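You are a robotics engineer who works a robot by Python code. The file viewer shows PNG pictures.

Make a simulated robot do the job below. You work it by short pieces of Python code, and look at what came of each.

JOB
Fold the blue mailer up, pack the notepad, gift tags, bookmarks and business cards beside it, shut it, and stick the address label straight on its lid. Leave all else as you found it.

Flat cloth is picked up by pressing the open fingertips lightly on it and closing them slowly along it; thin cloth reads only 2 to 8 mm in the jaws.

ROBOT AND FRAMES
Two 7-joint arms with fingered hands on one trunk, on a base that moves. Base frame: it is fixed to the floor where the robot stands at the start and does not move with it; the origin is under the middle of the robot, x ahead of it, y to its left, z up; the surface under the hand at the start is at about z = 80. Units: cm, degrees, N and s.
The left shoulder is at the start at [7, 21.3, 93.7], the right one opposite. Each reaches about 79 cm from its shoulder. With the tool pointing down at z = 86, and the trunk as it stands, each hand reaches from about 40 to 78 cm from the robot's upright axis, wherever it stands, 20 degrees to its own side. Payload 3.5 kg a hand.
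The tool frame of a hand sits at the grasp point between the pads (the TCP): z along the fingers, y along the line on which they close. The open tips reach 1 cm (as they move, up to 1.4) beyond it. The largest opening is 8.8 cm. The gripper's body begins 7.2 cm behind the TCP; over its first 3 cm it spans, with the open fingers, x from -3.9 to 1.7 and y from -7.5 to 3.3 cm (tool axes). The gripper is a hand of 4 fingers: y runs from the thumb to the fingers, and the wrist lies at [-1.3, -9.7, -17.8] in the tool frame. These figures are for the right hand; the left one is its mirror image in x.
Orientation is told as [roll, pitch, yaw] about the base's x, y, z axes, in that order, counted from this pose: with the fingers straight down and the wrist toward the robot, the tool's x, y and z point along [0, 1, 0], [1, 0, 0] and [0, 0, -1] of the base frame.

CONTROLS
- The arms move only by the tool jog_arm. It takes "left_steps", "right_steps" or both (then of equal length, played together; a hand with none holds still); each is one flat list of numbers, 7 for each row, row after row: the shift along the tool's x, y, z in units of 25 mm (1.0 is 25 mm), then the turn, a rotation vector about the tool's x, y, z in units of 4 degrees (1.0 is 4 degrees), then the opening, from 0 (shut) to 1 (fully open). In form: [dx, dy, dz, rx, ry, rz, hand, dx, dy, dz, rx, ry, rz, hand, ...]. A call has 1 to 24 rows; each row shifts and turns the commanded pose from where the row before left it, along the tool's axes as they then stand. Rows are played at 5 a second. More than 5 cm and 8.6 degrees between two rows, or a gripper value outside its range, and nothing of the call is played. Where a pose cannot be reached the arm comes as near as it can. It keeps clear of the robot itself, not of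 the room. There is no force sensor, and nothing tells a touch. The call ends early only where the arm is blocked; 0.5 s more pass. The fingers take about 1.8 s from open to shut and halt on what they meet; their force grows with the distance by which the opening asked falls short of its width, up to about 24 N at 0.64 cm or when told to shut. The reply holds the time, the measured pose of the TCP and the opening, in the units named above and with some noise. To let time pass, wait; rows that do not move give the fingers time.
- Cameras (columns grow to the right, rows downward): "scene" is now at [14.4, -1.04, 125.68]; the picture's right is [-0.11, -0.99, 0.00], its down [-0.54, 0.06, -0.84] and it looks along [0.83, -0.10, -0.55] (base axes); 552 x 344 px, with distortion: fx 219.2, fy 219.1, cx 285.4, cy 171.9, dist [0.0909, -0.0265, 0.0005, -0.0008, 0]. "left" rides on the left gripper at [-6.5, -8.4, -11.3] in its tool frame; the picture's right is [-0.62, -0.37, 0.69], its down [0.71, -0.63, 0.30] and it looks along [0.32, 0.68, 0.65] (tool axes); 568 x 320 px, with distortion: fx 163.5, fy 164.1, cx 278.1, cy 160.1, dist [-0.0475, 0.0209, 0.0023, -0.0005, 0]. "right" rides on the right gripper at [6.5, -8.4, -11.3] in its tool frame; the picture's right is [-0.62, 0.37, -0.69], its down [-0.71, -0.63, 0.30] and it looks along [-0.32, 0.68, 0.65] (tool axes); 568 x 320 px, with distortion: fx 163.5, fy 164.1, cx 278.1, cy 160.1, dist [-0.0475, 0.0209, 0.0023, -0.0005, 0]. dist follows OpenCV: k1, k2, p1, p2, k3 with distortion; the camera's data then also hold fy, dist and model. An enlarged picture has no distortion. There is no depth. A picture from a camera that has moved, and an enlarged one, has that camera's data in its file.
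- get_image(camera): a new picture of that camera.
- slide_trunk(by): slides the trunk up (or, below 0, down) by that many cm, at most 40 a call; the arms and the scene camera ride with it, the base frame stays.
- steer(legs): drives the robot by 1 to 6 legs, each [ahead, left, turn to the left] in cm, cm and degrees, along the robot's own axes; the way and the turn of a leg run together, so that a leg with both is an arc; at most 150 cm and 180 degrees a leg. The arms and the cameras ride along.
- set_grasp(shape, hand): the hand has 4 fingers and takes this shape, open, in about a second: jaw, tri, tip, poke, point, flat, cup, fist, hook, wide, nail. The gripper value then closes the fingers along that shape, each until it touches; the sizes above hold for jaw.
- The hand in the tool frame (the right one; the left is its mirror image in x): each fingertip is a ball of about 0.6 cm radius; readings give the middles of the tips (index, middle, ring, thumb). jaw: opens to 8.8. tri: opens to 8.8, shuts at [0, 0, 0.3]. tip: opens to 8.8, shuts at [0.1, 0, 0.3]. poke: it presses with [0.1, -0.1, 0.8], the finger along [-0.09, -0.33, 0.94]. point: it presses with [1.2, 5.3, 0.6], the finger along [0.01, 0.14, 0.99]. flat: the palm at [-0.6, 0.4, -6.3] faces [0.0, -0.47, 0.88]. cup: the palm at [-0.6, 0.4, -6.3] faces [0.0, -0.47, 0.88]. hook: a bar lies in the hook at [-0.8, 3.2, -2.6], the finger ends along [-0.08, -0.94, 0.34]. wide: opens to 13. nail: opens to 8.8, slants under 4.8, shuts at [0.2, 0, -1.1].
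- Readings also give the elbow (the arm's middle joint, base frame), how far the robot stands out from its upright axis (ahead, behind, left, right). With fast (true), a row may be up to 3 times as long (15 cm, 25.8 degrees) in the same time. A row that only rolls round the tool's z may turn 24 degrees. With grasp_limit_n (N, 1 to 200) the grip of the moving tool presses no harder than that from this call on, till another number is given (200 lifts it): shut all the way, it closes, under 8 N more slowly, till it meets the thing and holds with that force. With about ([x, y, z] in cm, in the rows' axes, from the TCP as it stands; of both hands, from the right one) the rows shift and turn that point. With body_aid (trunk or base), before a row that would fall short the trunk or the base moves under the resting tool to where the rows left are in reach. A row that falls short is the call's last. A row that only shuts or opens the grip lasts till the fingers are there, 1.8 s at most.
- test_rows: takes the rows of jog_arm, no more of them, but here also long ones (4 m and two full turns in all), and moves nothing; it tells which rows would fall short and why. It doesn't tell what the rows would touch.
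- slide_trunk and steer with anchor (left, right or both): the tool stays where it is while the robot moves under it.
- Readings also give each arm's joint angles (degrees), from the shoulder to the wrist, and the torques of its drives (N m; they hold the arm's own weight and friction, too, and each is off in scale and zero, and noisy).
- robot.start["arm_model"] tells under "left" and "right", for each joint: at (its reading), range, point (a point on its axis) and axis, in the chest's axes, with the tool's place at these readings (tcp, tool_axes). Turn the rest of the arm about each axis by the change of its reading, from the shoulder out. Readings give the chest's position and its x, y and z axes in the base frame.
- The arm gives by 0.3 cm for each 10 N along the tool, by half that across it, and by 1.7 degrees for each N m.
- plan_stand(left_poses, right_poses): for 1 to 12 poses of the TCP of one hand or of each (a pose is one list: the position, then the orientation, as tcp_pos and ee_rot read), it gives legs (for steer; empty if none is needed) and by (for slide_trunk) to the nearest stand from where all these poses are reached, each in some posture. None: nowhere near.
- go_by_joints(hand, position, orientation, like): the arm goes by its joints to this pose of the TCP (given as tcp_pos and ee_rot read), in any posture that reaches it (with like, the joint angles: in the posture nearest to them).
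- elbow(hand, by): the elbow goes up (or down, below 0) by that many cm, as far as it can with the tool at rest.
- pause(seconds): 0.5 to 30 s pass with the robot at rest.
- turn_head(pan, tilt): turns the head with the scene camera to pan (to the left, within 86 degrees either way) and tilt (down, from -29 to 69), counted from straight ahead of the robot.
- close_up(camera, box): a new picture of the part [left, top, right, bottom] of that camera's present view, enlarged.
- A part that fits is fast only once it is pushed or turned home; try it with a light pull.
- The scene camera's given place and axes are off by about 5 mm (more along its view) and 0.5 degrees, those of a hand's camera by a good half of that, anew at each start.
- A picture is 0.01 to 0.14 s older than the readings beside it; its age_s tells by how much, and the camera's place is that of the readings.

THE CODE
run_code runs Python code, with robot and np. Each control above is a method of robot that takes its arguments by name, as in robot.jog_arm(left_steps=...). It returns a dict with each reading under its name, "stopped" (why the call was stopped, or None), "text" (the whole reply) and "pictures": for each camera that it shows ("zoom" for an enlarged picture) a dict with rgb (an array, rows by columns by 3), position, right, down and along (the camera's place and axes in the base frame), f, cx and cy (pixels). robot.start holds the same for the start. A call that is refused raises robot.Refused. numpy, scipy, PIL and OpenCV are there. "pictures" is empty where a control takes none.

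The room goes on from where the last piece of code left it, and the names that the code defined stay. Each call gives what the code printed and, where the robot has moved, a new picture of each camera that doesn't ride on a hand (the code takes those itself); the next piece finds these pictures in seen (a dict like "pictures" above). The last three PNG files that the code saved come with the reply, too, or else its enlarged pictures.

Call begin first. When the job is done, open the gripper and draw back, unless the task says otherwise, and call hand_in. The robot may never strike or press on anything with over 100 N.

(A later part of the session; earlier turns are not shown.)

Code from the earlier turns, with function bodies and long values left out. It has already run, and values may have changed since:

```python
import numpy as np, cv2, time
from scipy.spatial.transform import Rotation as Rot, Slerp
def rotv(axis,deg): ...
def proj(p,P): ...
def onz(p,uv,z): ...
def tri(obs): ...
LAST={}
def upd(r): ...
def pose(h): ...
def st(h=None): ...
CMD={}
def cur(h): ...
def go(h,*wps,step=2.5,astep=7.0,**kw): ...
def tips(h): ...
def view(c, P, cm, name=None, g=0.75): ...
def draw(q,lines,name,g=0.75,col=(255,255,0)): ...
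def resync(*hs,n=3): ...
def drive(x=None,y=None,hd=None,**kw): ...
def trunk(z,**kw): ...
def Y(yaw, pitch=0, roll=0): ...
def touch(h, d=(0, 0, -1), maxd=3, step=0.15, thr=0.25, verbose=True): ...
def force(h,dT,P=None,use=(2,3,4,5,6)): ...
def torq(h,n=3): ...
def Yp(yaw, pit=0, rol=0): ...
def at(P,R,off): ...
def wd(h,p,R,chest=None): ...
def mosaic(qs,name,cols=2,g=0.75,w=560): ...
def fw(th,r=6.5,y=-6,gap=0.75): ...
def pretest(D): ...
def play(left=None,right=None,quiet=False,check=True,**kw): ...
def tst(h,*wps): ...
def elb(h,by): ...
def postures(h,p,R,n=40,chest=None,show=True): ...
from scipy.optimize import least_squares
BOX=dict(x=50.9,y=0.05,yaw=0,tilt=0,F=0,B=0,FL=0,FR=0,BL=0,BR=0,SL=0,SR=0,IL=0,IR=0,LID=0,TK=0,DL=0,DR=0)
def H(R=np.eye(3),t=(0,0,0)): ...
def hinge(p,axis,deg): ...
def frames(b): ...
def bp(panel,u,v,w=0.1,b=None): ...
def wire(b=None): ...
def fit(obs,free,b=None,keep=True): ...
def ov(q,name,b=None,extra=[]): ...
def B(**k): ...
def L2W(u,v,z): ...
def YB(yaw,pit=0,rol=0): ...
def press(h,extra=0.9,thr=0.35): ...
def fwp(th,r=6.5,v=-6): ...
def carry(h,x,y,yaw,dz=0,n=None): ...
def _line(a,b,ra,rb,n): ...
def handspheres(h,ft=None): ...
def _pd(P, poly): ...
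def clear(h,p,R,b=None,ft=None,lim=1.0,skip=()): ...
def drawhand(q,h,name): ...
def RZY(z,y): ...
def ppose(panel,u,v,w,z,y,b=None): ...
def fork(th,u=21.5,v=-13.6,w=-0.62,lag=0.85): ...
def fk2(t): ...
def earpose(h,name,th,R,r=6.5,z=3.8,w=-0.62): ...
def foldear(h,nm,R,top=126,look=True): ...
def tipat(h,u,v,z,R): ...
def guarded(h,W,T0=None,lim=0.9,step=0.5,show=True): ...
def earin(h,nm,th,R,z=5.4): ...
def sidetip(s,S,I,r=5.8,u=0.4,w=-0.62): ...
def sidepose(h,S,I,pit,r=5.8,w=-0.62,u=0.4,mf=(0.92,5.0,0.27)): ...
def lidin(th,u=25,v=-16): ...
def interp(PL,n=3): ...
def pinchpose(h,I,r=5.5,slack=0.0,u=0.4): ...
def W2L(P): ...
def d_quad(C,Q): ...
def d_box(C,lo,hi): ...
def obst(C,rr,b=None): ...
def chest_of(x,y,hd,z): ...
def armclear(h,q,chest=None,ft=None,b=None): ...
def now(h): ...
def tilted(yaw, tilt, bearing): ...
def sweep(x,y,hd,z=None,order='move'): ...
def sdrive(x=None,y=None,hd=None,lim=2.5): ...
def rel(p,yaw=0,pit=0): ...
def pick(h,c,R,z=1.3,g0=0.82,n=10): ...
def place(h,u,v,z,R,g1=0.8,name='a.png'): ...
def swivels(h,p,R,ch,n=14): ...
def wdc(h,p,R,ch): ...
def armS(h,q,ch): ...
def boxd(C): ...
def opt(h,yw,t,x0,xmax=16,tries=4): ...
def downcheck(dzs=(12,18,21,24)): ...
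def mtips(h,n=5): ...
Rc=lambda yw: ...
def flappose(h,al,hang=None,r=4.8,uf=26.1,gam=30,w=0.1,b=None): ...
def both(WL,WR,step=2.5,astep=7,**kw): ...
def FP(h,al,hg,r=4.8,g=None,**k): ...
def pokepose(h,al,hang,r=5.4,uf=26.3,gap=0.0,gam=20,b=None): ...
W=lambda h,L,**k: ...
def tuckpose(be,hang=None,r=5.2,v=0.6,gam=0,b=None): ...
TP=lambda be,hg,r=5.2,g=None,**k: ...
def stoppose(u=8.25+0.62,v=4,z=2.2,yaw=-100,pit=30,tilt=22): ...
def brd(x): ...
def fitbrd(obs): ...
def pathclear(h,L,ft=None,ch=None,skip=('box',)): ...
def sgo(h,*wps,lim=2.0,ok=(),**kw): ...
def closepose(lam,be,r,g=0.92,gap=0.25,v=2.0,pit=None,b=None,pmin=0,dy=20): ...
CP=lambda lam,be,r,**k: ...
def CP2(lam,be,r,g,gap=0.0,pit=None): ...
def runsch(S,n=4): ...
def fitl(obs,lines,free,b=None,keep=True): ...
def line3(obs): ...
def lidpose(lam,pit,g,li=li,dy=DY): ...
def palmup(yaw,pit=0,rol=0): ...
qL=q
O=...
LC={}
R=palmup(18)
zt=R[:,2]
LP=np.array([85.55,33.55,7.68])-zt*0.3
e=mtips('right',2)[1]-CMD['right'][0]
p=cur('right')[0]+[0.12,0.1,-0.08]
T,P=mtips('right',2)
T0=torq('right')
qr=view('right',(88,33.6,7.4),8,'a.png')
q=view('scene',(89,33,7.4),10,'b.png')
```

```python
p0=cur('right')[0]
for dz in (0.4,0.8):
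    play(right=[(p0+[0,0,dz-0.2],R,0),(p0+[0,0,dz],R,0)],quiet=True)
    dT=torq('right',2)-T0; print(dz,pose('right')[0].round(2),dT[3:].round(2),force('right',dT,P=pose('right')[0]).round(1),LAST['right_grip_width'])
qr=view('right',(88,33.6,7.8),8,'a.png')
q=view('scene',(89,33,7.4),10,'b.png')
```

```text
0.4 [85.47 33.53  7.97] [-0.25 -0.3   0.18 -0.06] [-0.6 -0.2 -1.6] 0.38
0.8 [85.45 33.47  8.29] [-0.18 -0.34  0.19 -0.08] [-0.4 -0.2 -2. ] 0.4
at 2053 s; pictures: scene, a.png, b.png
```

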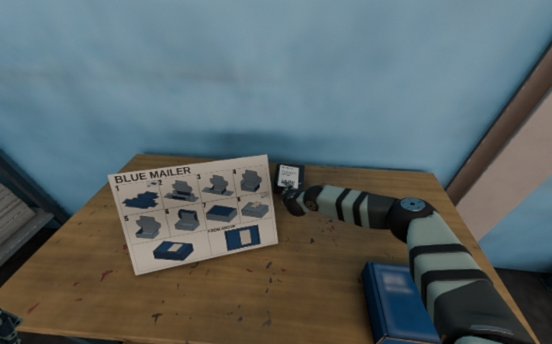

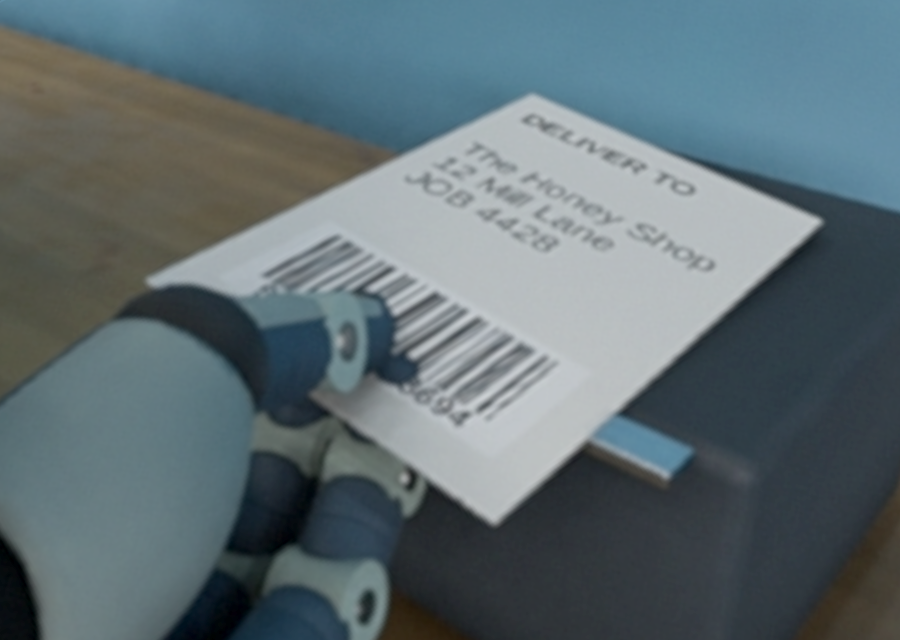

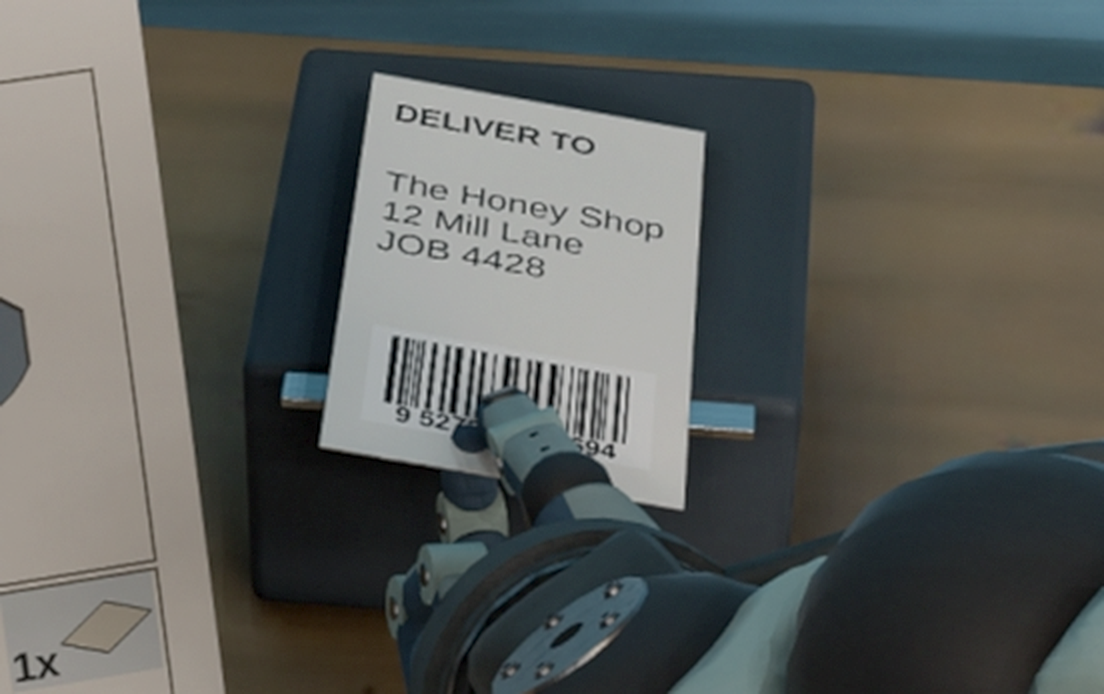

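```python
go('right',(p0+[0,0,2.5],R,0),(p0+[-1,-1.5,6],R,0),step=0.6)
upd(robot.pause(seconds=1.5))
P=pose('right')[0]
qr=view('right',P+[3,0,0],8,'a.png')
q=view('scene',P+[4,0,0],10,'b.png'); PH=pose('right'); print(LAST['right_fingertips'])
```

```text
right at [84.66 31.89 13.63] err [ 0.07 -0.03  0.08] aerr 0.4 w 0.29 J [84.2, 33.7, 81.3, 83.6, 35.7, 41.3, 124.0] T [-0.47, -0.58, 0.13, -0.06]
[[0.73, 0.51, 0.2], [-0.9, 0.51, 0.12], [-2.15, -0.42, -5.51], [0.0, -0.32, 0.12]]
at 2057 s; pictures: scene, a.png, b.png
```

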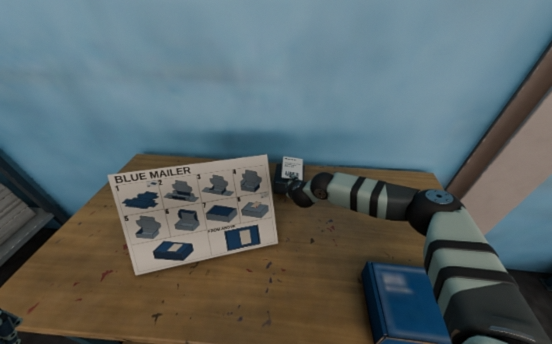

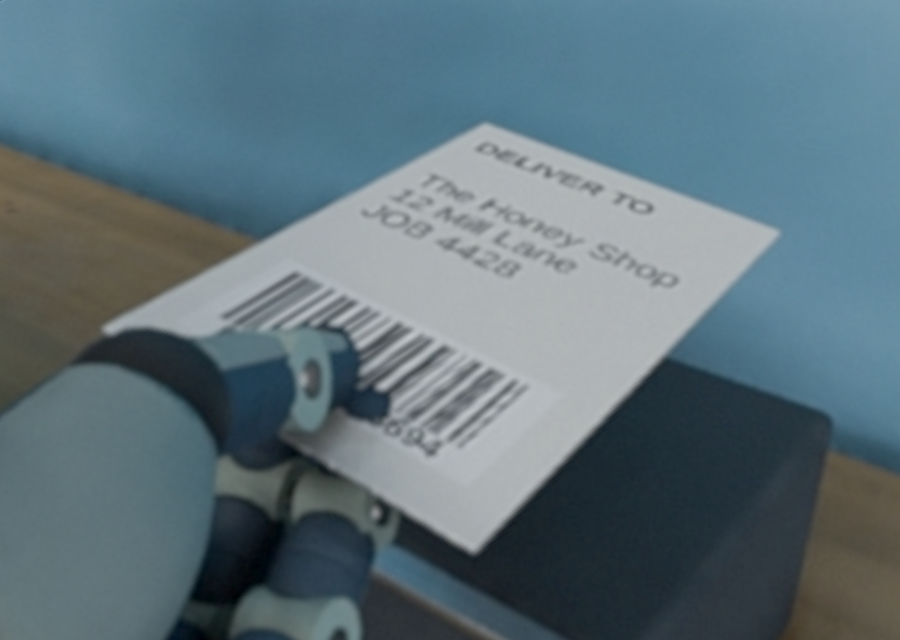

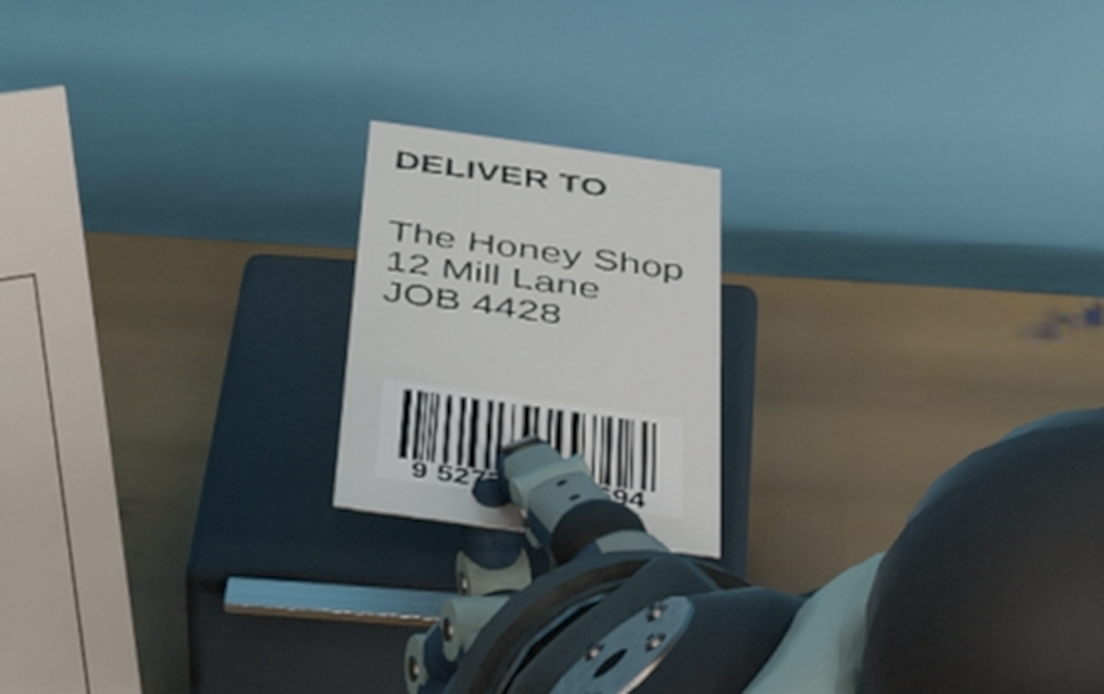

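```python
LBL=np.array([[5.675,3.85,0],[5.675,-3.85,0],[-5.675,-3.85,0],[-5.675,3.85,0]])  # FL FR NR NL
def fitlabel(obs,x0):
    def res(x):
        C=LBL@Rot.from_euler('xyz',x[3:],degrees=True).as_matrix().T+x[:3]
        return np.concatenate([proj(q_,C[i])[0]-px for q_,i,px in obs])
    s=least_squares(res,x0); print('label',s.x.round(2),'res',np.linalg.norm(s.fun.reshape(-1,2),axis=1).round(1))
    return H(Rot.from_euler('xyz',s.x[3:],degrees=True).as_matrix(),s.x[:3])
TL=fitlabel([(qr,0,(486,122)),(qr,1,(780,232)),(qr,2,(476,554)),(qr,3,(101,329)),(q,0,(371,120)),(q,1,(721,169)),(q,2,(720,558)),(q,3,(333,505))],[89,32,13.6,0,0,0])
INH=np.linalg.inv(H(PH[1],PH[0]))@TL; print(INH.round(3))
Hm=cv2.getPerspectiveTransform(np.float32([(545,499),(756,548),(720,656),(515,604)]),np.float32([(8.3,12.7),(8.3,-12.7),(-8.3,-12.7),(-8.3,12.7)]))
c=cv2.perspectiveTransform(np.float32([[(629,536),(692,551),(670,626),(606,610)]]),Hm)[0]; print(c.round(2),c.mean(0).round(2))
LV=-2.3
def labelT(tilt,h=0.0,u=0,v=LV,yaw=0,zl=8.1):
    Rl=rotv([0,0,1],BOX['yaw']+yaw)@rotv([0,1,0],tilt)
    return H(Rl,L2W(u+5.675,v,zl+h)-Rl@[5.675,0,0])
def handfor(T): M=T@np.linalg.inv(INH); return M[:3,3],M[:3,:3]
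for tilt in (15,22):
    p,R=handfor(labelT(tilt)); print(tilt,p.round(1),R[:,2].round(2),clear('right',p,R,lim=2))
    for chh in ((-3,-2,-10,36),(-5,4,-5,38)):
        ch=chest_of(*chh); print(chh,round(wdc('right',p,R,ch),1))
        for qq,m,e in postures('right',p,R,n=16,chest=ch,show=False): print('    ',qq.round(0),'m %.0f'%m,e.round(0))
```

```text
label [89.06 32.28 13.82  7.17 -3.04  2.69] res [4.3 4.5 4.4 3.1 3.3 3.2 4.6 5.8]
[[ 0.27 -0.96  0.1   1.02]
 [-0.05 -0.12 -0.99 -0.2 ]
 [ 0.96  0.26 -0.08  4.28]
 [ 0.    0.    0.    1.  ]]
[[ 5.8   1.74]
 [ 5.77 -5.84]
 [-5.77 -6.06]
 [-5.78  1.79]] [ 0.01 -2.09]
15 [46.7 -6.5 10.8] [ 0.9   0.28 -0.33] {'F:middle': 1.0, 'F:ring': 1.3, 'F:index': 1.1, 'LID:middle': 0.9, 'LID:ring': 1.4, 'LID:index': 0.7, 'TK:middle': 0.9, 'TK:ring': 1.4, 'TK:index': 0.8}
(-3, -2, -10, 36) 37.8
     [ 41.   3. 110. 104. -83. 105. -35.] m 1 [ 20. -26.  15.]
     [ 88.  12.  85. 106.  71.  35. 151.] m 13 [ 28. -33.  35.]
     [102.   8.  68. 108.  57.  27. 158.] m 14 [ 28. -31.  41.]
     [120.  -4.  46. 110.  35.  19. 171.] m 1 [ 27. -24.  49.]
(-5, 4, -5, 38) 36.5
     [ 87.  30.  81. 111.  62.  35. 141.] m 22 [ 26. -32.  36.]
     [ 99.  26.  65. 113.  51.  31. 147.] m 25 [ 26. -31.  41.]
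     [111.  18.  47. 114.  38.  26. 155.] m 17 [ 27. -27.  47.]
     [123.   2.  28. 115.  19.  23. 166.] m 6 [ 26. -20.  52.]
22 [47.1 -6.5 11.9] [ 0.86  0.28 -0.44] {}
(-3, -2, -10, 36) 39.3
     [ 43.   1. 117. 102. -72. 114. -29.] m 1 [ 21. -26.  15.]
     [ 92.  11.  86. 102.  73.  23. 150.] m 11 [ 29. -32.  37.]
     [106.   8.  68. 104.  57.  14. 158.] m 14 [ 28. -30.  43.]
     [125.  -5.  44. 107.  30.   6. 171.] m 1 [ 26. -24.  51.]
(-5, 4, -5, 38) 37.8
     [ 89.  28.  84. 107.  68.  24. 142.] m 16 [ 26. -31.  38.]
     [103.  24.  65. 109.  54.  18. 148.] m 24 [ 26. -30.  43.]
     [115.  17.  48. 110.  39.  13. 156.] m 16 [ 26. -27.  49.]
     [127.   0.  26. 111.  16.   9. 167.] m 5 [ 25. -19.  54.]
at 2057 s; pictures: none, as the robot has not moved
```

```python
LV=-2.1
pT,RT=handfor(labelT(8))
sgo('right',((80,24,17),palmup(18,4),0),((77,18,18),RT,0),step=1.5,astep=4)
sdrive(x=-12,y=25.5)
go('right',((48,8,17),RT,0),step=1.5)
print(sweep(-5,3,-7))
drive(x=-5,y=3,hd=-7,anchor='right'); resync('right'); now('right'); now('left')
upd(robot.turn_head(pan=-3,tilt=48))
p,R=handfor(labelT(14,h=3))
sgo('right',(p+[0,3,2],R,0),(p,R,0),step=1.2,astep=4,ok=('hand:table',))
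st(); upd(robot.pause(seconds=1)); PH=pose('right')
qr=view('right',L2W(0,LV,11),11,'a.png')
q=view('scene',L2W(0,-1,9),17,'b.png')
```

```text
path {'hand:label': 5.3}
right at [76.81 17.89 17.83] err [-0.19 -0.11 -0.17] aerr 0.4 w 0.3 J [92.1, 57.2, 88.8, 111.7, 67.4, 33.6, 138.7] T [-0.44, -0.33, 0.24, -0.02]
sweep {}
base [-11.72  25.24  19.5 ] None
right at [47.9   7.88 16.83] err [-0.1  -0.12 -0.17] aerr 0.3 w 0.31 J [91.5, 79.9, 87.0, 124.9, 59.9, 31.1, 127.5] T [-0.54, -0.49, 0.12, -0.05]
{}
base [-7.66 12.27 19.8 ] None
right arm/hand clearance {} {}
left arm/hand clearance {} {}
path {}
right at [46.6  -6.44 13.56] err [-0.02  0.1  -0.02] aerr 0.3 w 0.28 J [99.7, 85.1, 74.8, 132.8, 61.5, 30.1, 131.5] T [-0.3, -0.39, 0.18, -0.03]
left [10.72 58.63 21.74] [-0.2 -0.2 -8.1] poke w 0.0 J [126.7, 105.9, 86.4, 131.0, 82.8, -13.8, -86.8] elb [-23.  61.  34.]
right [46.6  -6.44 13.56] [   7.3   71.9 -155.1] tri w 0.28 J [99.7, 85.1, 74.8, 132.8, 61.5, 30.1, 131.5] elb [ 21. -31.  37.]
t 2077.3 base [-7.66 12.27 19.8 ] chest [-7.8 12.1 36.7] stopped None
at 2078 s; pictures: scene, a.png, b.png
```

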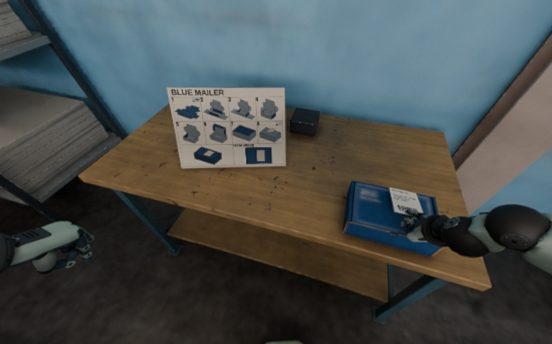

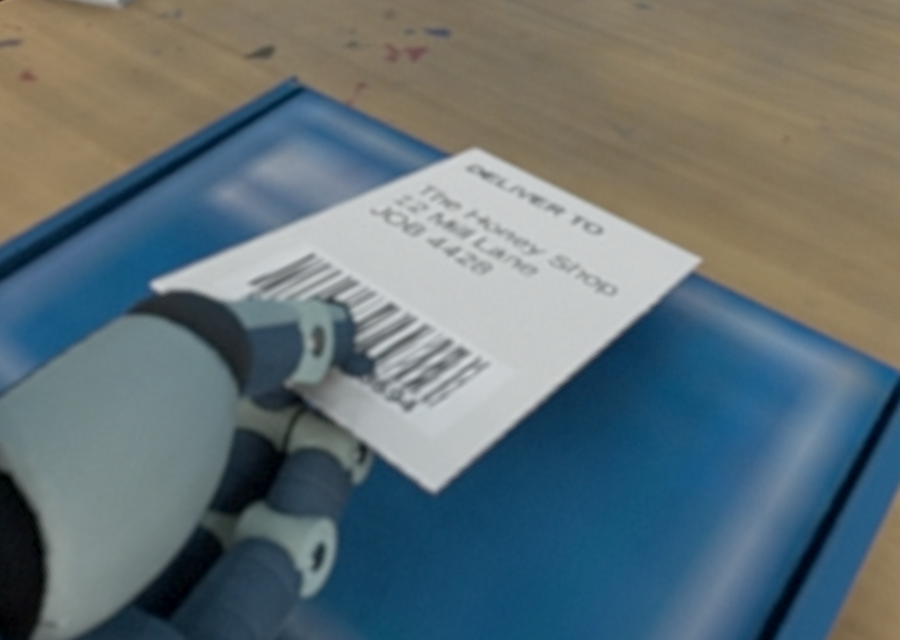

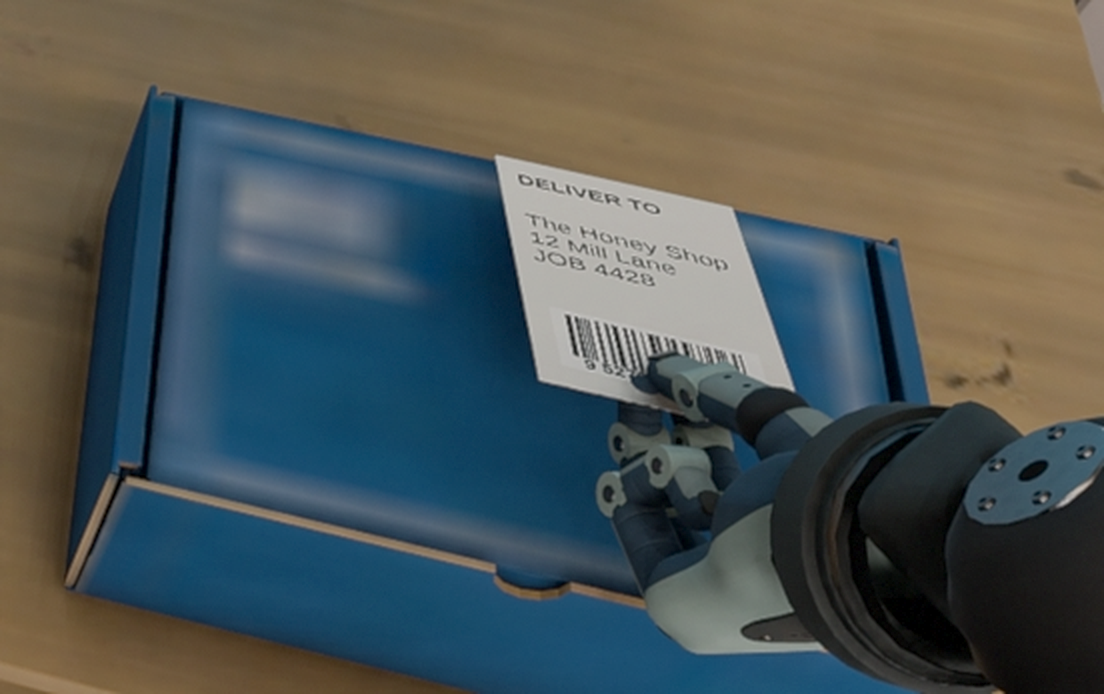

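```python
go('right',(cur('right')[0]+[0,0,3],None,None),step=1.0,quiet=True)
drive(hd=-7,anchor='right'); print(LAST['right_joint angles'])
drive(x=-3.5,y=5,anchor='right'); resync('right')
upd(robot.turn_head(pan=-5,tilt=48))
p,R=handfor(labelT(14,h=1.6))
sgo('right',(p,R,0),step=1.0,astep=3,ok=('hand:table',))
st(); upd(robot.pause(seconds=1)); PH=pose('right')
qr=view('right',L2W(0,LV,10),11,'a.png')
q=view('scene',L2W(0,-1,8),17,'b.png')
```

```text
base [-8.04 12.48 -6.4 ] None
[98.9, 40.7, 79.2, 111.5, 58.9, 21.3, 131.4]
base [-3.83  4.71 -6.5 ] None
path {}
right at [46.6 -6.5 12.2] err [-0.02  0.05  0.02] aerr 0.2 w 0.25 J [95.4, 28.9, 75.0, 117.4, 61.1, 33.0, 148.0] T [-0.43, -0.23, 0.21, 0.02]
left [33.8  38.3  21.77] [ -0.2   0.  -34.4] poke w 0.0 J [126.3, 106.6, 85.6, 131.4, 81.9, -13.0, -87.3] elb [ 5. 54. 34.]
right [46.6 -6.5 12.2] [   6.5   71.5 -156. ] tri w 0.25 J [95.4, 28.9, 75.0, 117.4, 61.1, 33.0, 148.0] elb [ 27. -32.  39.]
t 2093.7 base [-3.84  4.73 -6.5 ] chest [-3.3  4.8 37.4] stopped None
at 2095 s; pictures: scene, a.png, b.png
```

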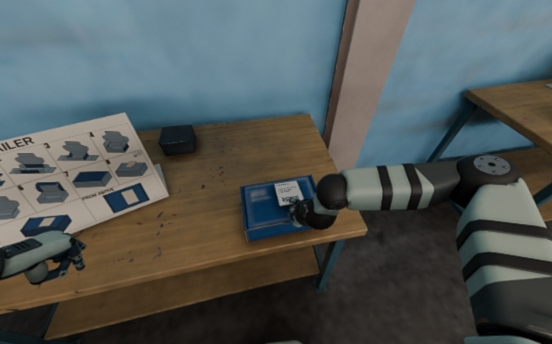

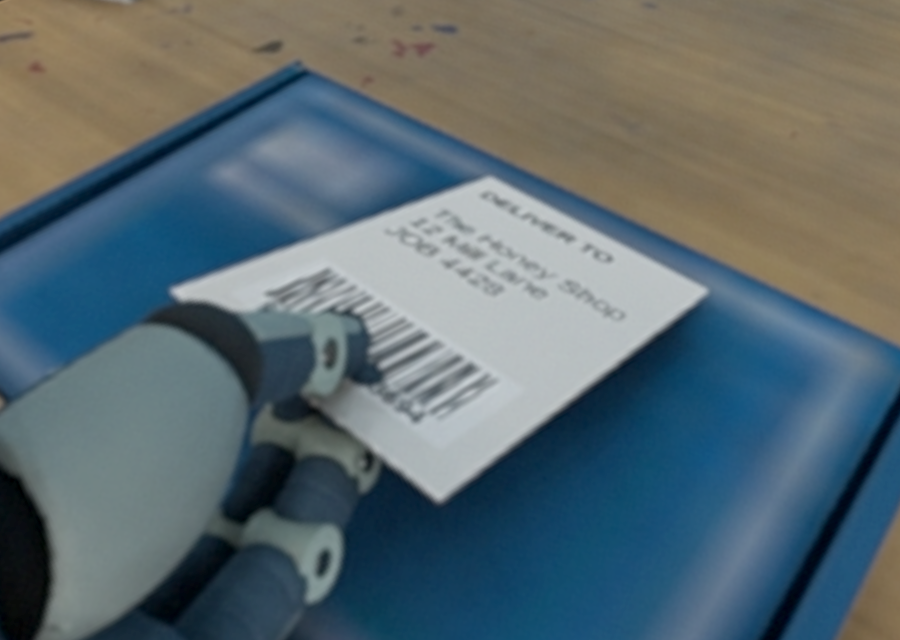

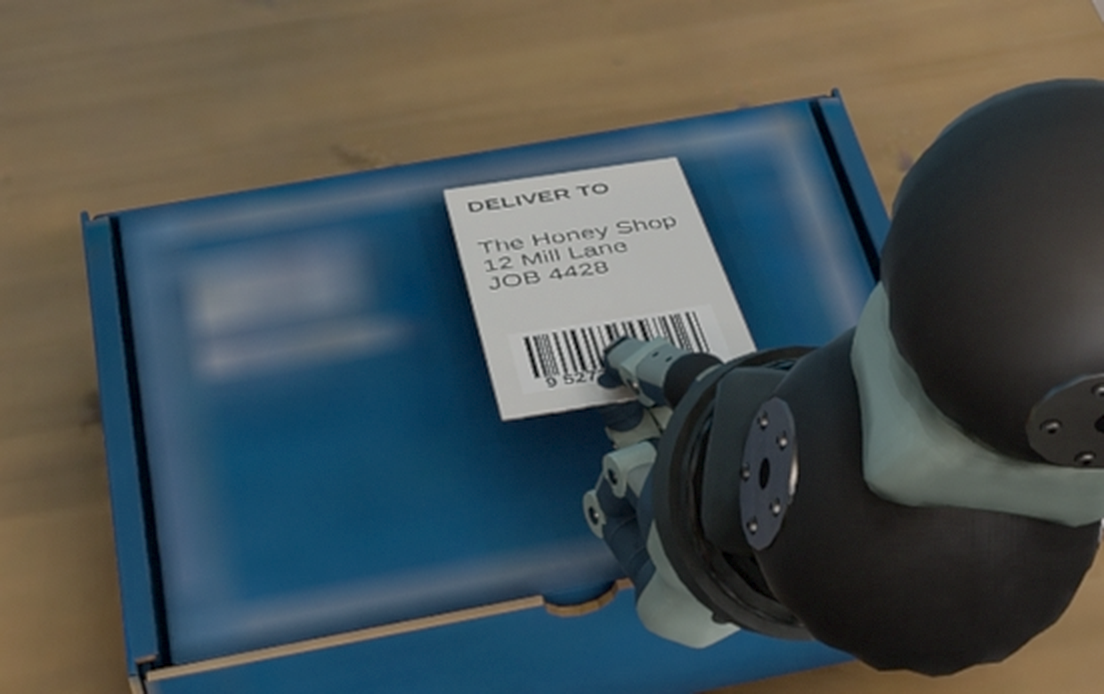

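```python
TL=fitlabel([(qr,0,(490,176)),(qr,1,(710,291)),(qr,2,(442,502)),(qr,3,(169,290)),(q,0,(444,190)),(q,1,(676,157)),(q,3,(501,420))],[50.7,-6,11,0,14,1])
print(np.array([W2L((TL@np.r_[c,1])[:3]) for c in LBL]).round(2))
RL=YB(-70,15)
sgo('left',((44,22,20),YB(-50,5),None),(L2W(4,8,14),RL,None))
ql=view('left',L2W(0,LV,9.5),12,'c.png')
q=view('scene',L2W(0,-1,8),17,'b.png')
qr=view('right',L2W(0,LV,10),11,'a.png'); PH=pose('right')
```

```text
label [51.18 -6.37 10.78 -0.43 16.63 -0.21] res [3.5 2.1 1.8 2.8 2.4 3.2 5.9]
[[ 6.01  1.32  9.12]
 [ 5.82 -6.37  9.18]
 [-5.05 -6.09 12.43]
 [-4.86  1.61 12.37]]
path {}
left at [54.49  4.03 14.06] err [ 0.02 -0.06  0.06] aerr 0.3 w 0.0 J [95.5, 38.1, 72.2, 88.8, 23.4, -11.7, -93.7] T [-0.99, -1.2, 0.03, 0.1]
at 2099 s; pictures: scene, c.png, b.png, a.png
```

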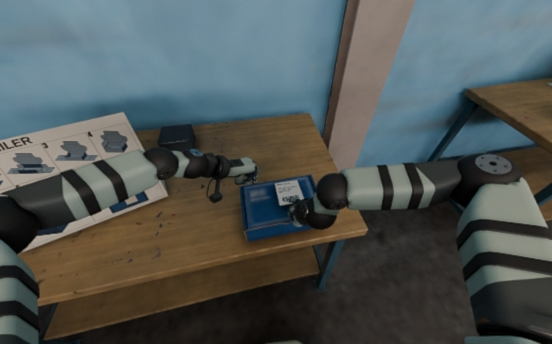

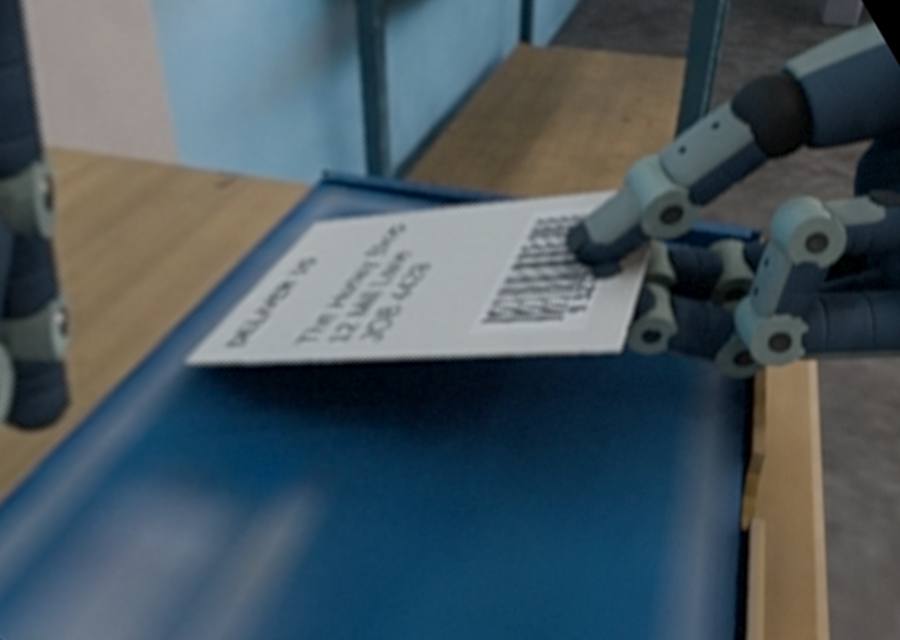

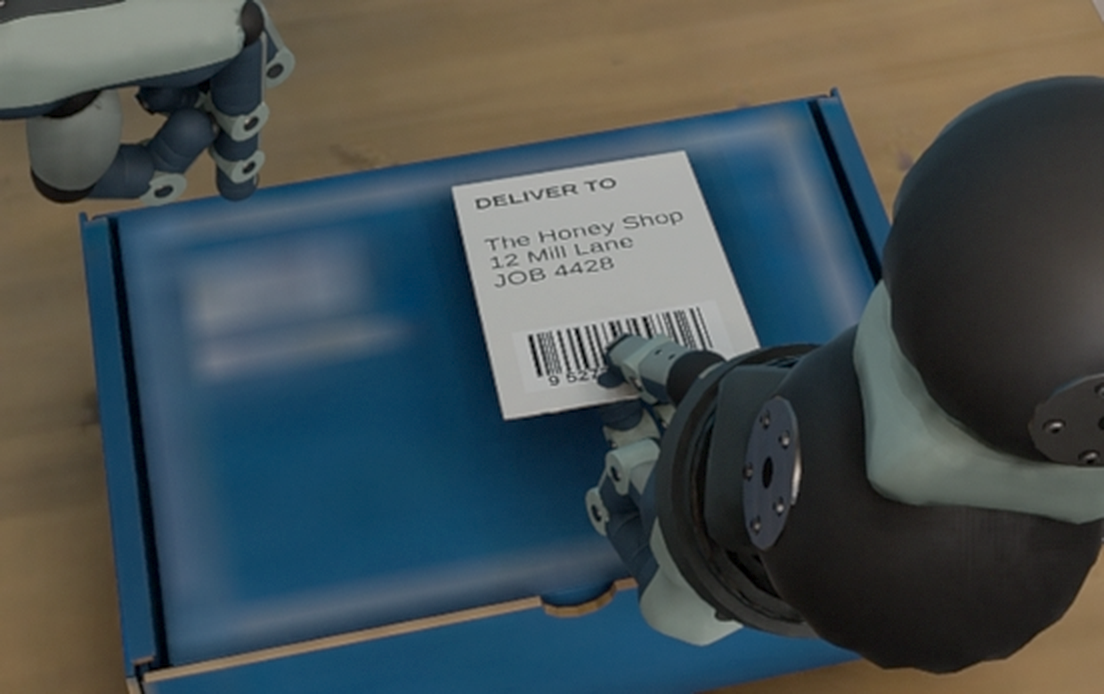

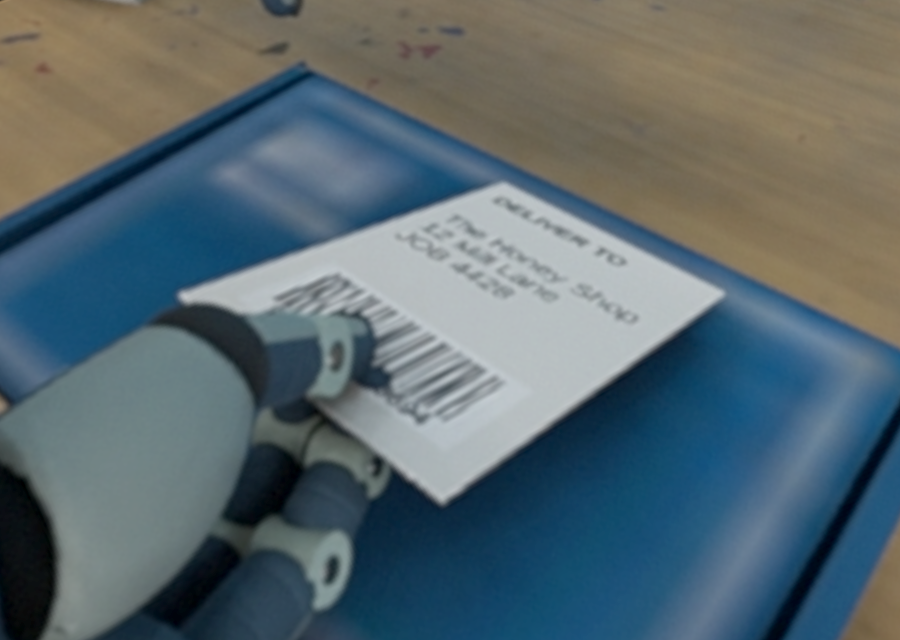

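```python
TL=fitlabel([(qr,0,(503,181)),(qr,1,(726,294)),(qr,2,(445,504)),(qr,3,(177,295)),(q,0,(452,186)),(q,1,(685,151)),(q,3,(504,419)),(ql,0,(186,363)),(ql,1,(316,222)),(ql,3,(622,352))],[50.7,-6,11,0,14,1])
print(np.array([W2L((TL@np.r_[c,1])[:3]) for c in LBL]).round(2))
for nm,o in {'BLcorner':[(q,(85,212)),(qr,(303,62))],'BRcorner':[(q,(835,89)),(ql,(326,172))],'lidBL':[(q,(118,215)),(qr,(313,75))],'notchL':[(q,(541,600)),(ql,(757,520))],'notchR':[(q,(617,585)),(ql,(757,455))]}.items():
    X,e=tri(o); print(nm,W2L(X).round(2),e)
print(W2L(tips('right')[0]).round(2),W2L(tips('right')[1]).round(2),W2L(tips('right')[3]).round(2))
E=onz(q,[(118,215),(808,99),(171,666),(541,598),(146,672)],8.05); print(np.array([W2L(e) for e in E]).round(2))
```

```text
label [51.29 -6.56 10.68 -2.03 15.71 -1.12] res [4.2 1.2 1.4 3.4 3.1 3.1 4.6 2.  2.9 3.2]
[[ 6.17  1.04  9.01]
 [ 5.92 -6.65  9.27]
 [-5.   -6.19 12.35]
 [-4.75  1.5  12.08]]
BLcorner [ 8.34 12.59  8.12] [0.03, 0.03]
BRcorner [  8.4  -12.63   8.01] [0.02, 0.02]
lidBL [ 7.95 11.57  8.12] [0.0, 0.0]
notchL [-8.25  1.08  7.78] [0.0, 0.0]
notchR [-8.22 -1.15  7.75] [0.01, 0.01]
[-3.74 -3.33 11.52] [-4.16 -1.99 11.58] [-3.7  -2.49 12.39]
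[[  8.01  11.57   8.05]
 [  8.11 -11.59   8.05]
 [ -8.22  11.54   8.05]
 [ -8.33   1.09   8.05]
 [ -8.25  12.23   8.05]]
at 2099 s; pictures: none, as the robot has not moved
```

```python
INH=np.linalg.inv(H(PH[1],PH[0]))@TL
e=PH[0]-CMD['right'][0]; dR=CMD['right'][1].T@PH[1]
p,R=handfor(labelT(14,h=0.35)); print(clear('right',p,R,lim=1.5))
tipL=lambda u,v,z,R_=RL: L2W(u,v,z)-R_@np.array(LAST['left_fingertips'][0])
both([(tipL(4.0,LV,11.5),RL,None)],[(p-e,R@dR.T,0)],step=1.5,astep=2)
upd(robot.pause(seconds=0.5)); PH=pose('right')
C=np.array([(labelT(14,h=0.35)@np.r_[c,1])[:3] for c in LBL]); C=np.r_[C,C[:1]]
ql=view('left',L2W(0,LV,9.5),11); draw(ql,[C],'c.png')
q=view('scene',L2W(0,-1,8),15); draw(q,[C],'b.png')
qr=view('right',L2W(0,LV,10),11); draw(qr,[C],'a.png')
```

```text
{'F:middle': 1.3, 'F:index': 1.1, 'LID:middle': 1.2, 'LID:index': 0.8, 'TK:middle': 1.2, 'TK:index': 0.8}
left at [54.97 -6.12 11.74] err [ 0.1  -0.2  -0.05] aerr 0.3 w 0.0 J [89.5, 21.0, 74.8, 76.3, 22.7, -6.7, -91.7] T [-1.13, -1.13, -0.05, 0.01]
right at [46.09 -6.7  11.13] err [-0.08 -0.22 -0.06] aerr 0.4 w 0.22 J [92.4, 31.7, 73.5, 119.4, 54.8, 37.6, 142.4] T [0.08, -0.23, 0.28, 0.07]
at 2102 s; pictures: scene, c.png, b.png, a.png
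```

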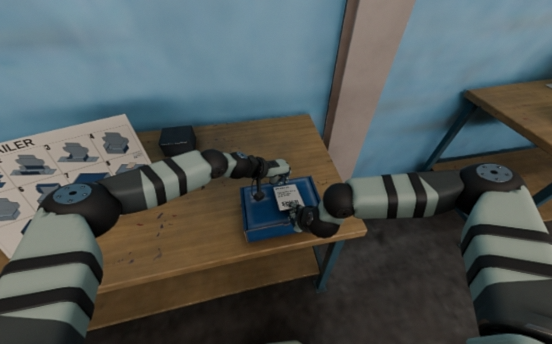

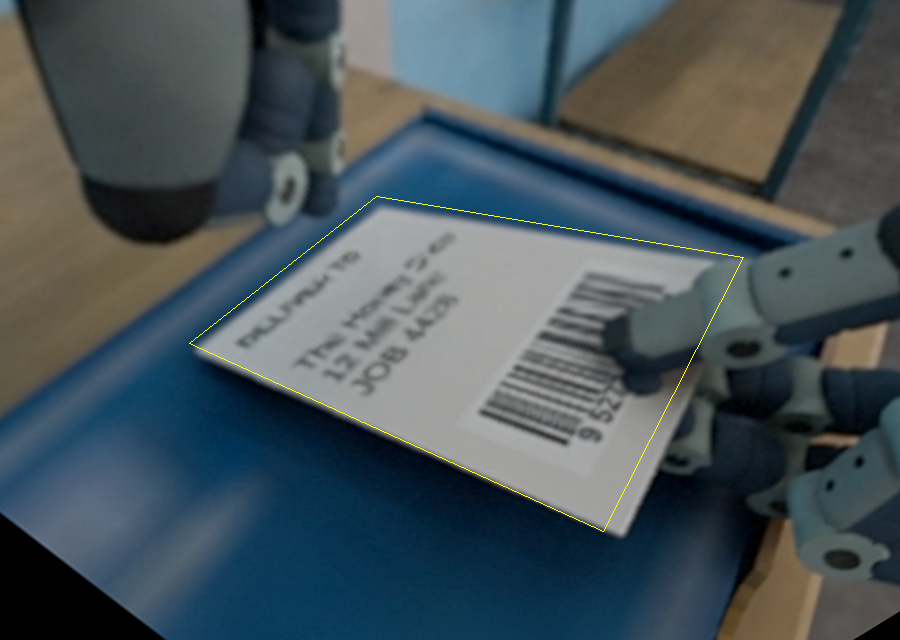

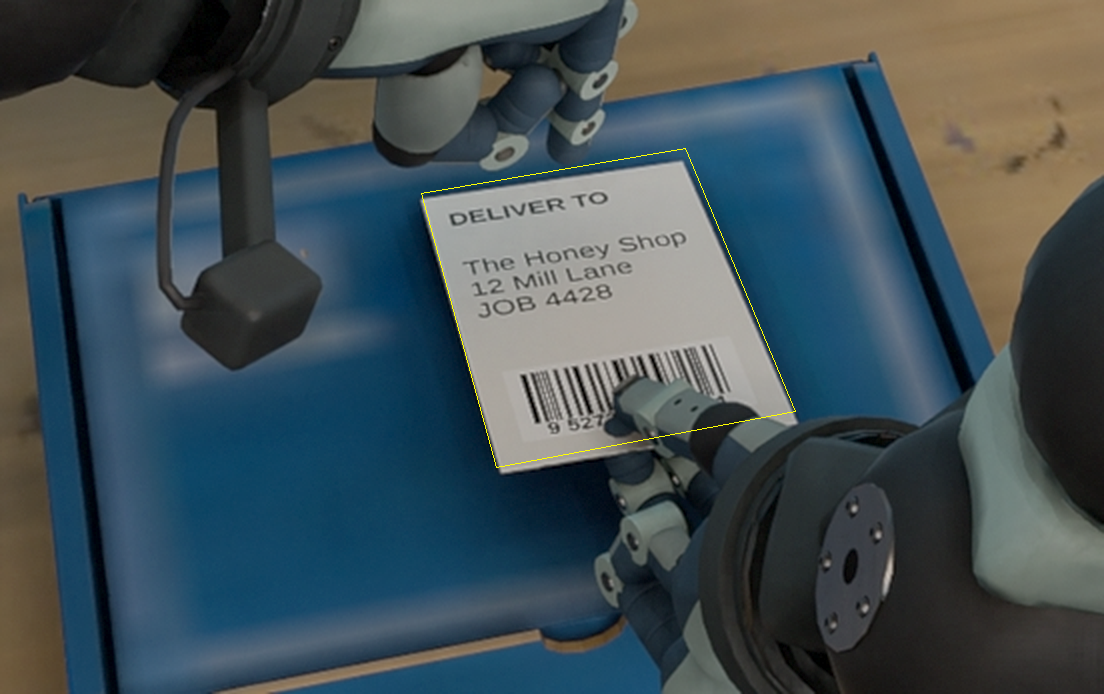

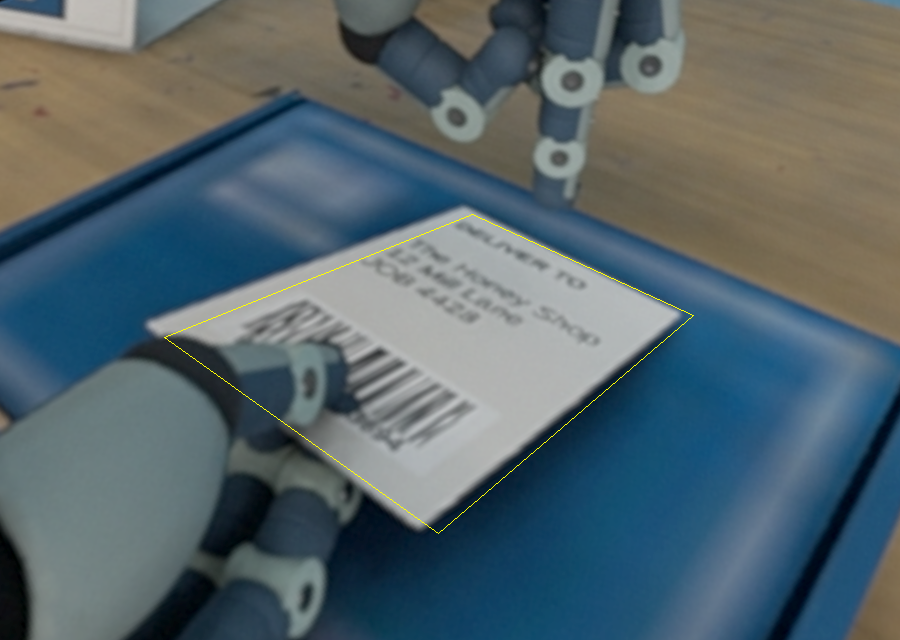

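```python
TL=fitlabel([(qr,0,(462,206)),(qr,1,(681,314)),(qr,2,(421,530)),(qr,3,(146,325)),(q,0,(419,199)),(q,1,(683,160)),(q,3,(501,473)),(ql,0,(192,352)),(ql,1,(381,205)),(ql,3,(622,538))],[50.7,-6,10,0,14,1])
print(np.array([W2L((TL@np.r_[c,1])[:3]) for c in LBL]).round(2)); print('rel yaw',Rot.from_matrix(TL[:3,:3]).as_euler('xyz',degrees=True)[2]-BOX['yaw'])
# the lid's own direction, in the same pictures
for nm,q_,px in(('scene back',q,[(62,197),(838,65)]),('scene left',q,[(62,197),(116,660)]),('right back',qr,[(310,102),(880,360)])):
    E=onz(q_,px,8.08); d=E[1]-E[0]; print(nm,(np.degrees(np.arctan2(d[1],d[0]))+45)%90-45)
for nm,q_,px,z in(('scene label far',q,[(419,199),(683,160)],(8.4,8.4)),('right label far',qr,[(462,206),(681,314)],(8.4,8.4))):
    E=onz(q_,px,z[0]); d=E[1]-E[0]; print(nm,(np.degrees(np.arctan2(d[1],d[0]))+45)%90-45)
```

```text
label [50.56 -6.14 10.05  1.23 15.16  1.73] res [5.9 3.8 2.  3.4 2.3 2.8 8.4 3.6 3.4 2.4]
[[ 5.33  1.75  8.65]
 [ 5.34 -5.95  8.49]
 [-5.61 -6.03 11.46]
 [-5.63  1.67 11.62]]
rel yaw 0.4398108628567772
scene back 1.6014156836716893
scene left 1.3522275791039533
right back -0.2963979411617004
scene label far -0.22989612352678535
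right label far -1.0289439802544393
at 2102 s; pictures: none, as the robot has not moved
```

```python
INH=np.linalg.inv(H(PH[1],PH[0]))@TL
e=PH[0]-CMD['right'][0]; dR=CMD['right'][1].T@PH[1]
p,R=handfor(labelT(14.5,h=-0.15)); print(clear('right',p,R,lim=1.0),(p-PH[0]).round(2))
go('right',(p-e,R@dR.T,0),step=0.25,astep=1)
go('left',(tipL(4.1,LV,9.7),RL,None),step=0.6,quiet=True)
T0=torq('left',2)
for z in (9.3,9.1,8.95,8.8,8.65):
    go('left',(tipL(4.1,LV,z),RL,None),step=0.2,quiet=True)
    F=force('left',np.array(LAST['left_joint torques'])-T0,P=pose('left')[0]); print(z,W2L(tips('left')[0]).round(2),F.round(1))
    if F[2]>2.5: break
C=np.array([(labelT(14.5)@np.r_[c,1])[:3] for c in LBL]); C=np.r_[C,C[:1]]
ql=view('left',L2W(0,LV,9.0),11); draw(ql,[C],'c.png')
q=view('scene',L2W(0,-1,8),15); draw(q,[C],'b.png')
qr=view('right',L2W(0,LV,9.5),11); draw(qr,[C],'a.png')
```

```text
{'F:middle': 0.6, 'F:ring': 0.8, 'F:index': 0.6, 'LID:middle': 0.5, 'LID:index': 0.2, 'TK:middle': 0.5, 'TK:index': 0.2} [ 0.31 -0.12 -0.72]
right at [46.47 -6.52 10.8 ] err [-0.01  0.08  0.34] aerr 0.5 w 0.27 J [91.8, 31.3, 72.9, 118.2, 53.8, 38.6, 141.0] T [-0.72, 0.32, -0.32, 0.09]
9.3 [ 4.15 -2.46  9.27] [ 0.2 -0.9  0.5]
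9.1 [ 4.17 -2.1   9.05] [-0.7  1.6  4.1]
at 2107 s; pictures: scene, c.png, b.png, a.png
```

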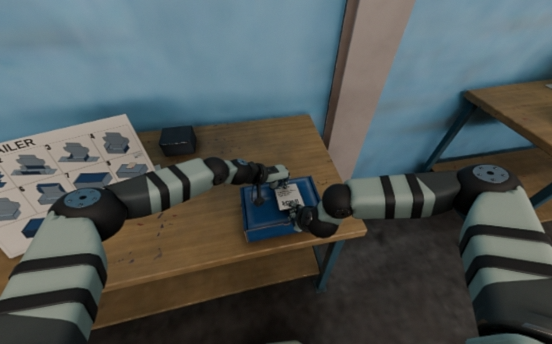

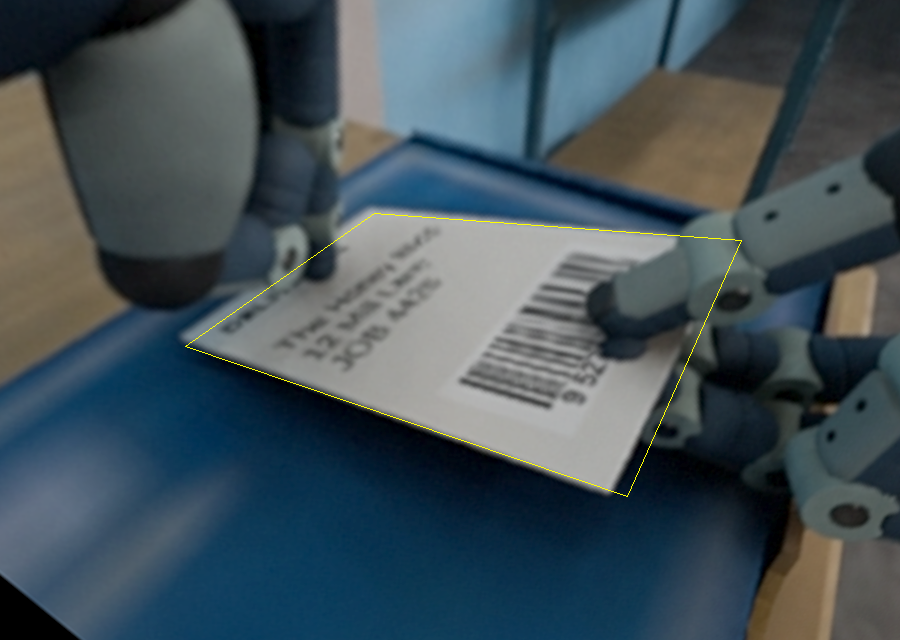

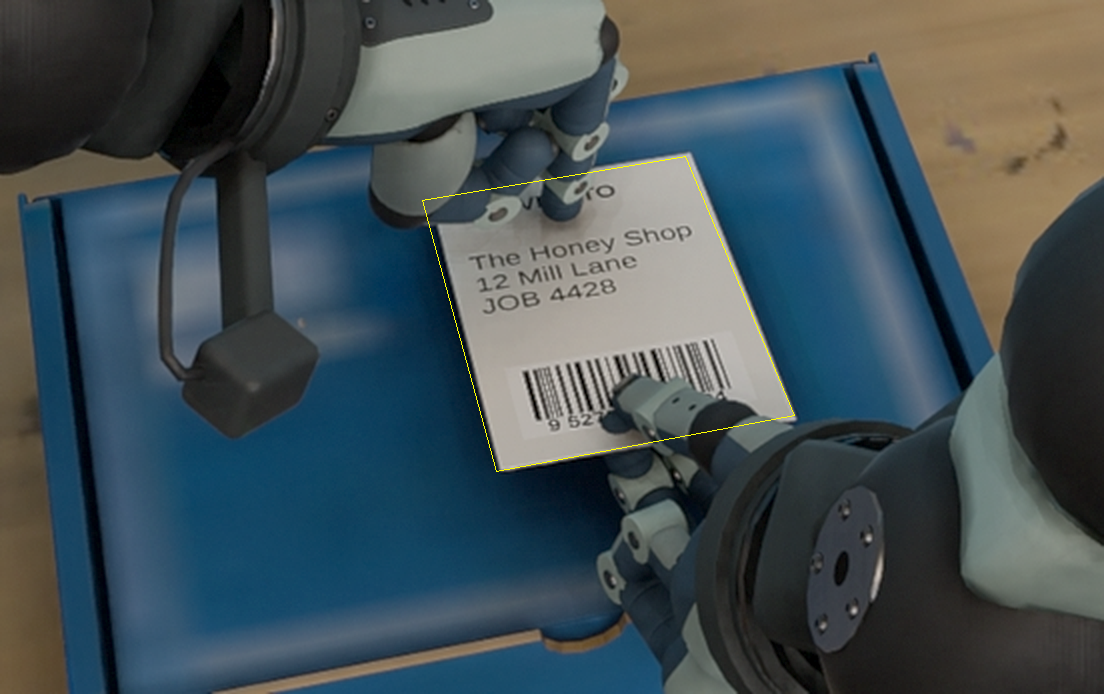

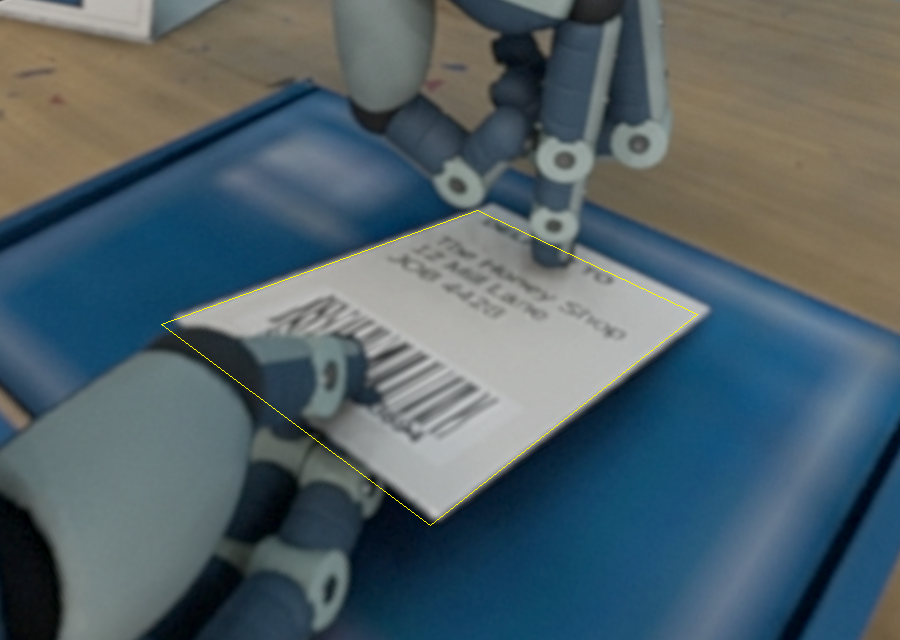

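```python
p,R,_=cur('right'); pl,Rl,_=cur('left'); eu=rotv([0,0,1],BOX['yaw'])@[1,0,0]
play(right=[(p+[0,0,0.3],R,0),(p+[0,0,0.55],R,0),(p+[0,0,0.7],R,0.05),(p+[0,0,0.9],R,0.1),(p+[0,0,1.0],R,0.13),(p+[0,0,1.0],R,0.13)])
print(LAST['right_fingertips'],clear('right',*pose('right'),lim=1.0))
ql=view('left',L2W(0,LV,9.0),11); draw(ql,[C],'c.png')
q=view('scene',L2W(0,-1,8),15); draw(q,[C],'b.png')
```

```text
right at [46.44 -6.71 11.38] err [-0.04 -0.11 -0.08] aerr 0.3 w 1.17 J [92.8, 31.2, 73.2, 119.0, 55.0, 38.2, 142.3] T [0.02, -0.29, 0.33, 0.04]
[[0.61, 1.11, 0.23], [-0.75, 1.06, 0.23], [-2.15, -0.42, -5.51], [-0.03, -0.83, 0.14]] {'F:index': 1.0, 'LID:middle': 1.0, 'LID:index': 0.7, 'TK:middle': 1.0, 'TK:index': 0.7}
at 2109 s; pictures: scene, c.png, b.png
```

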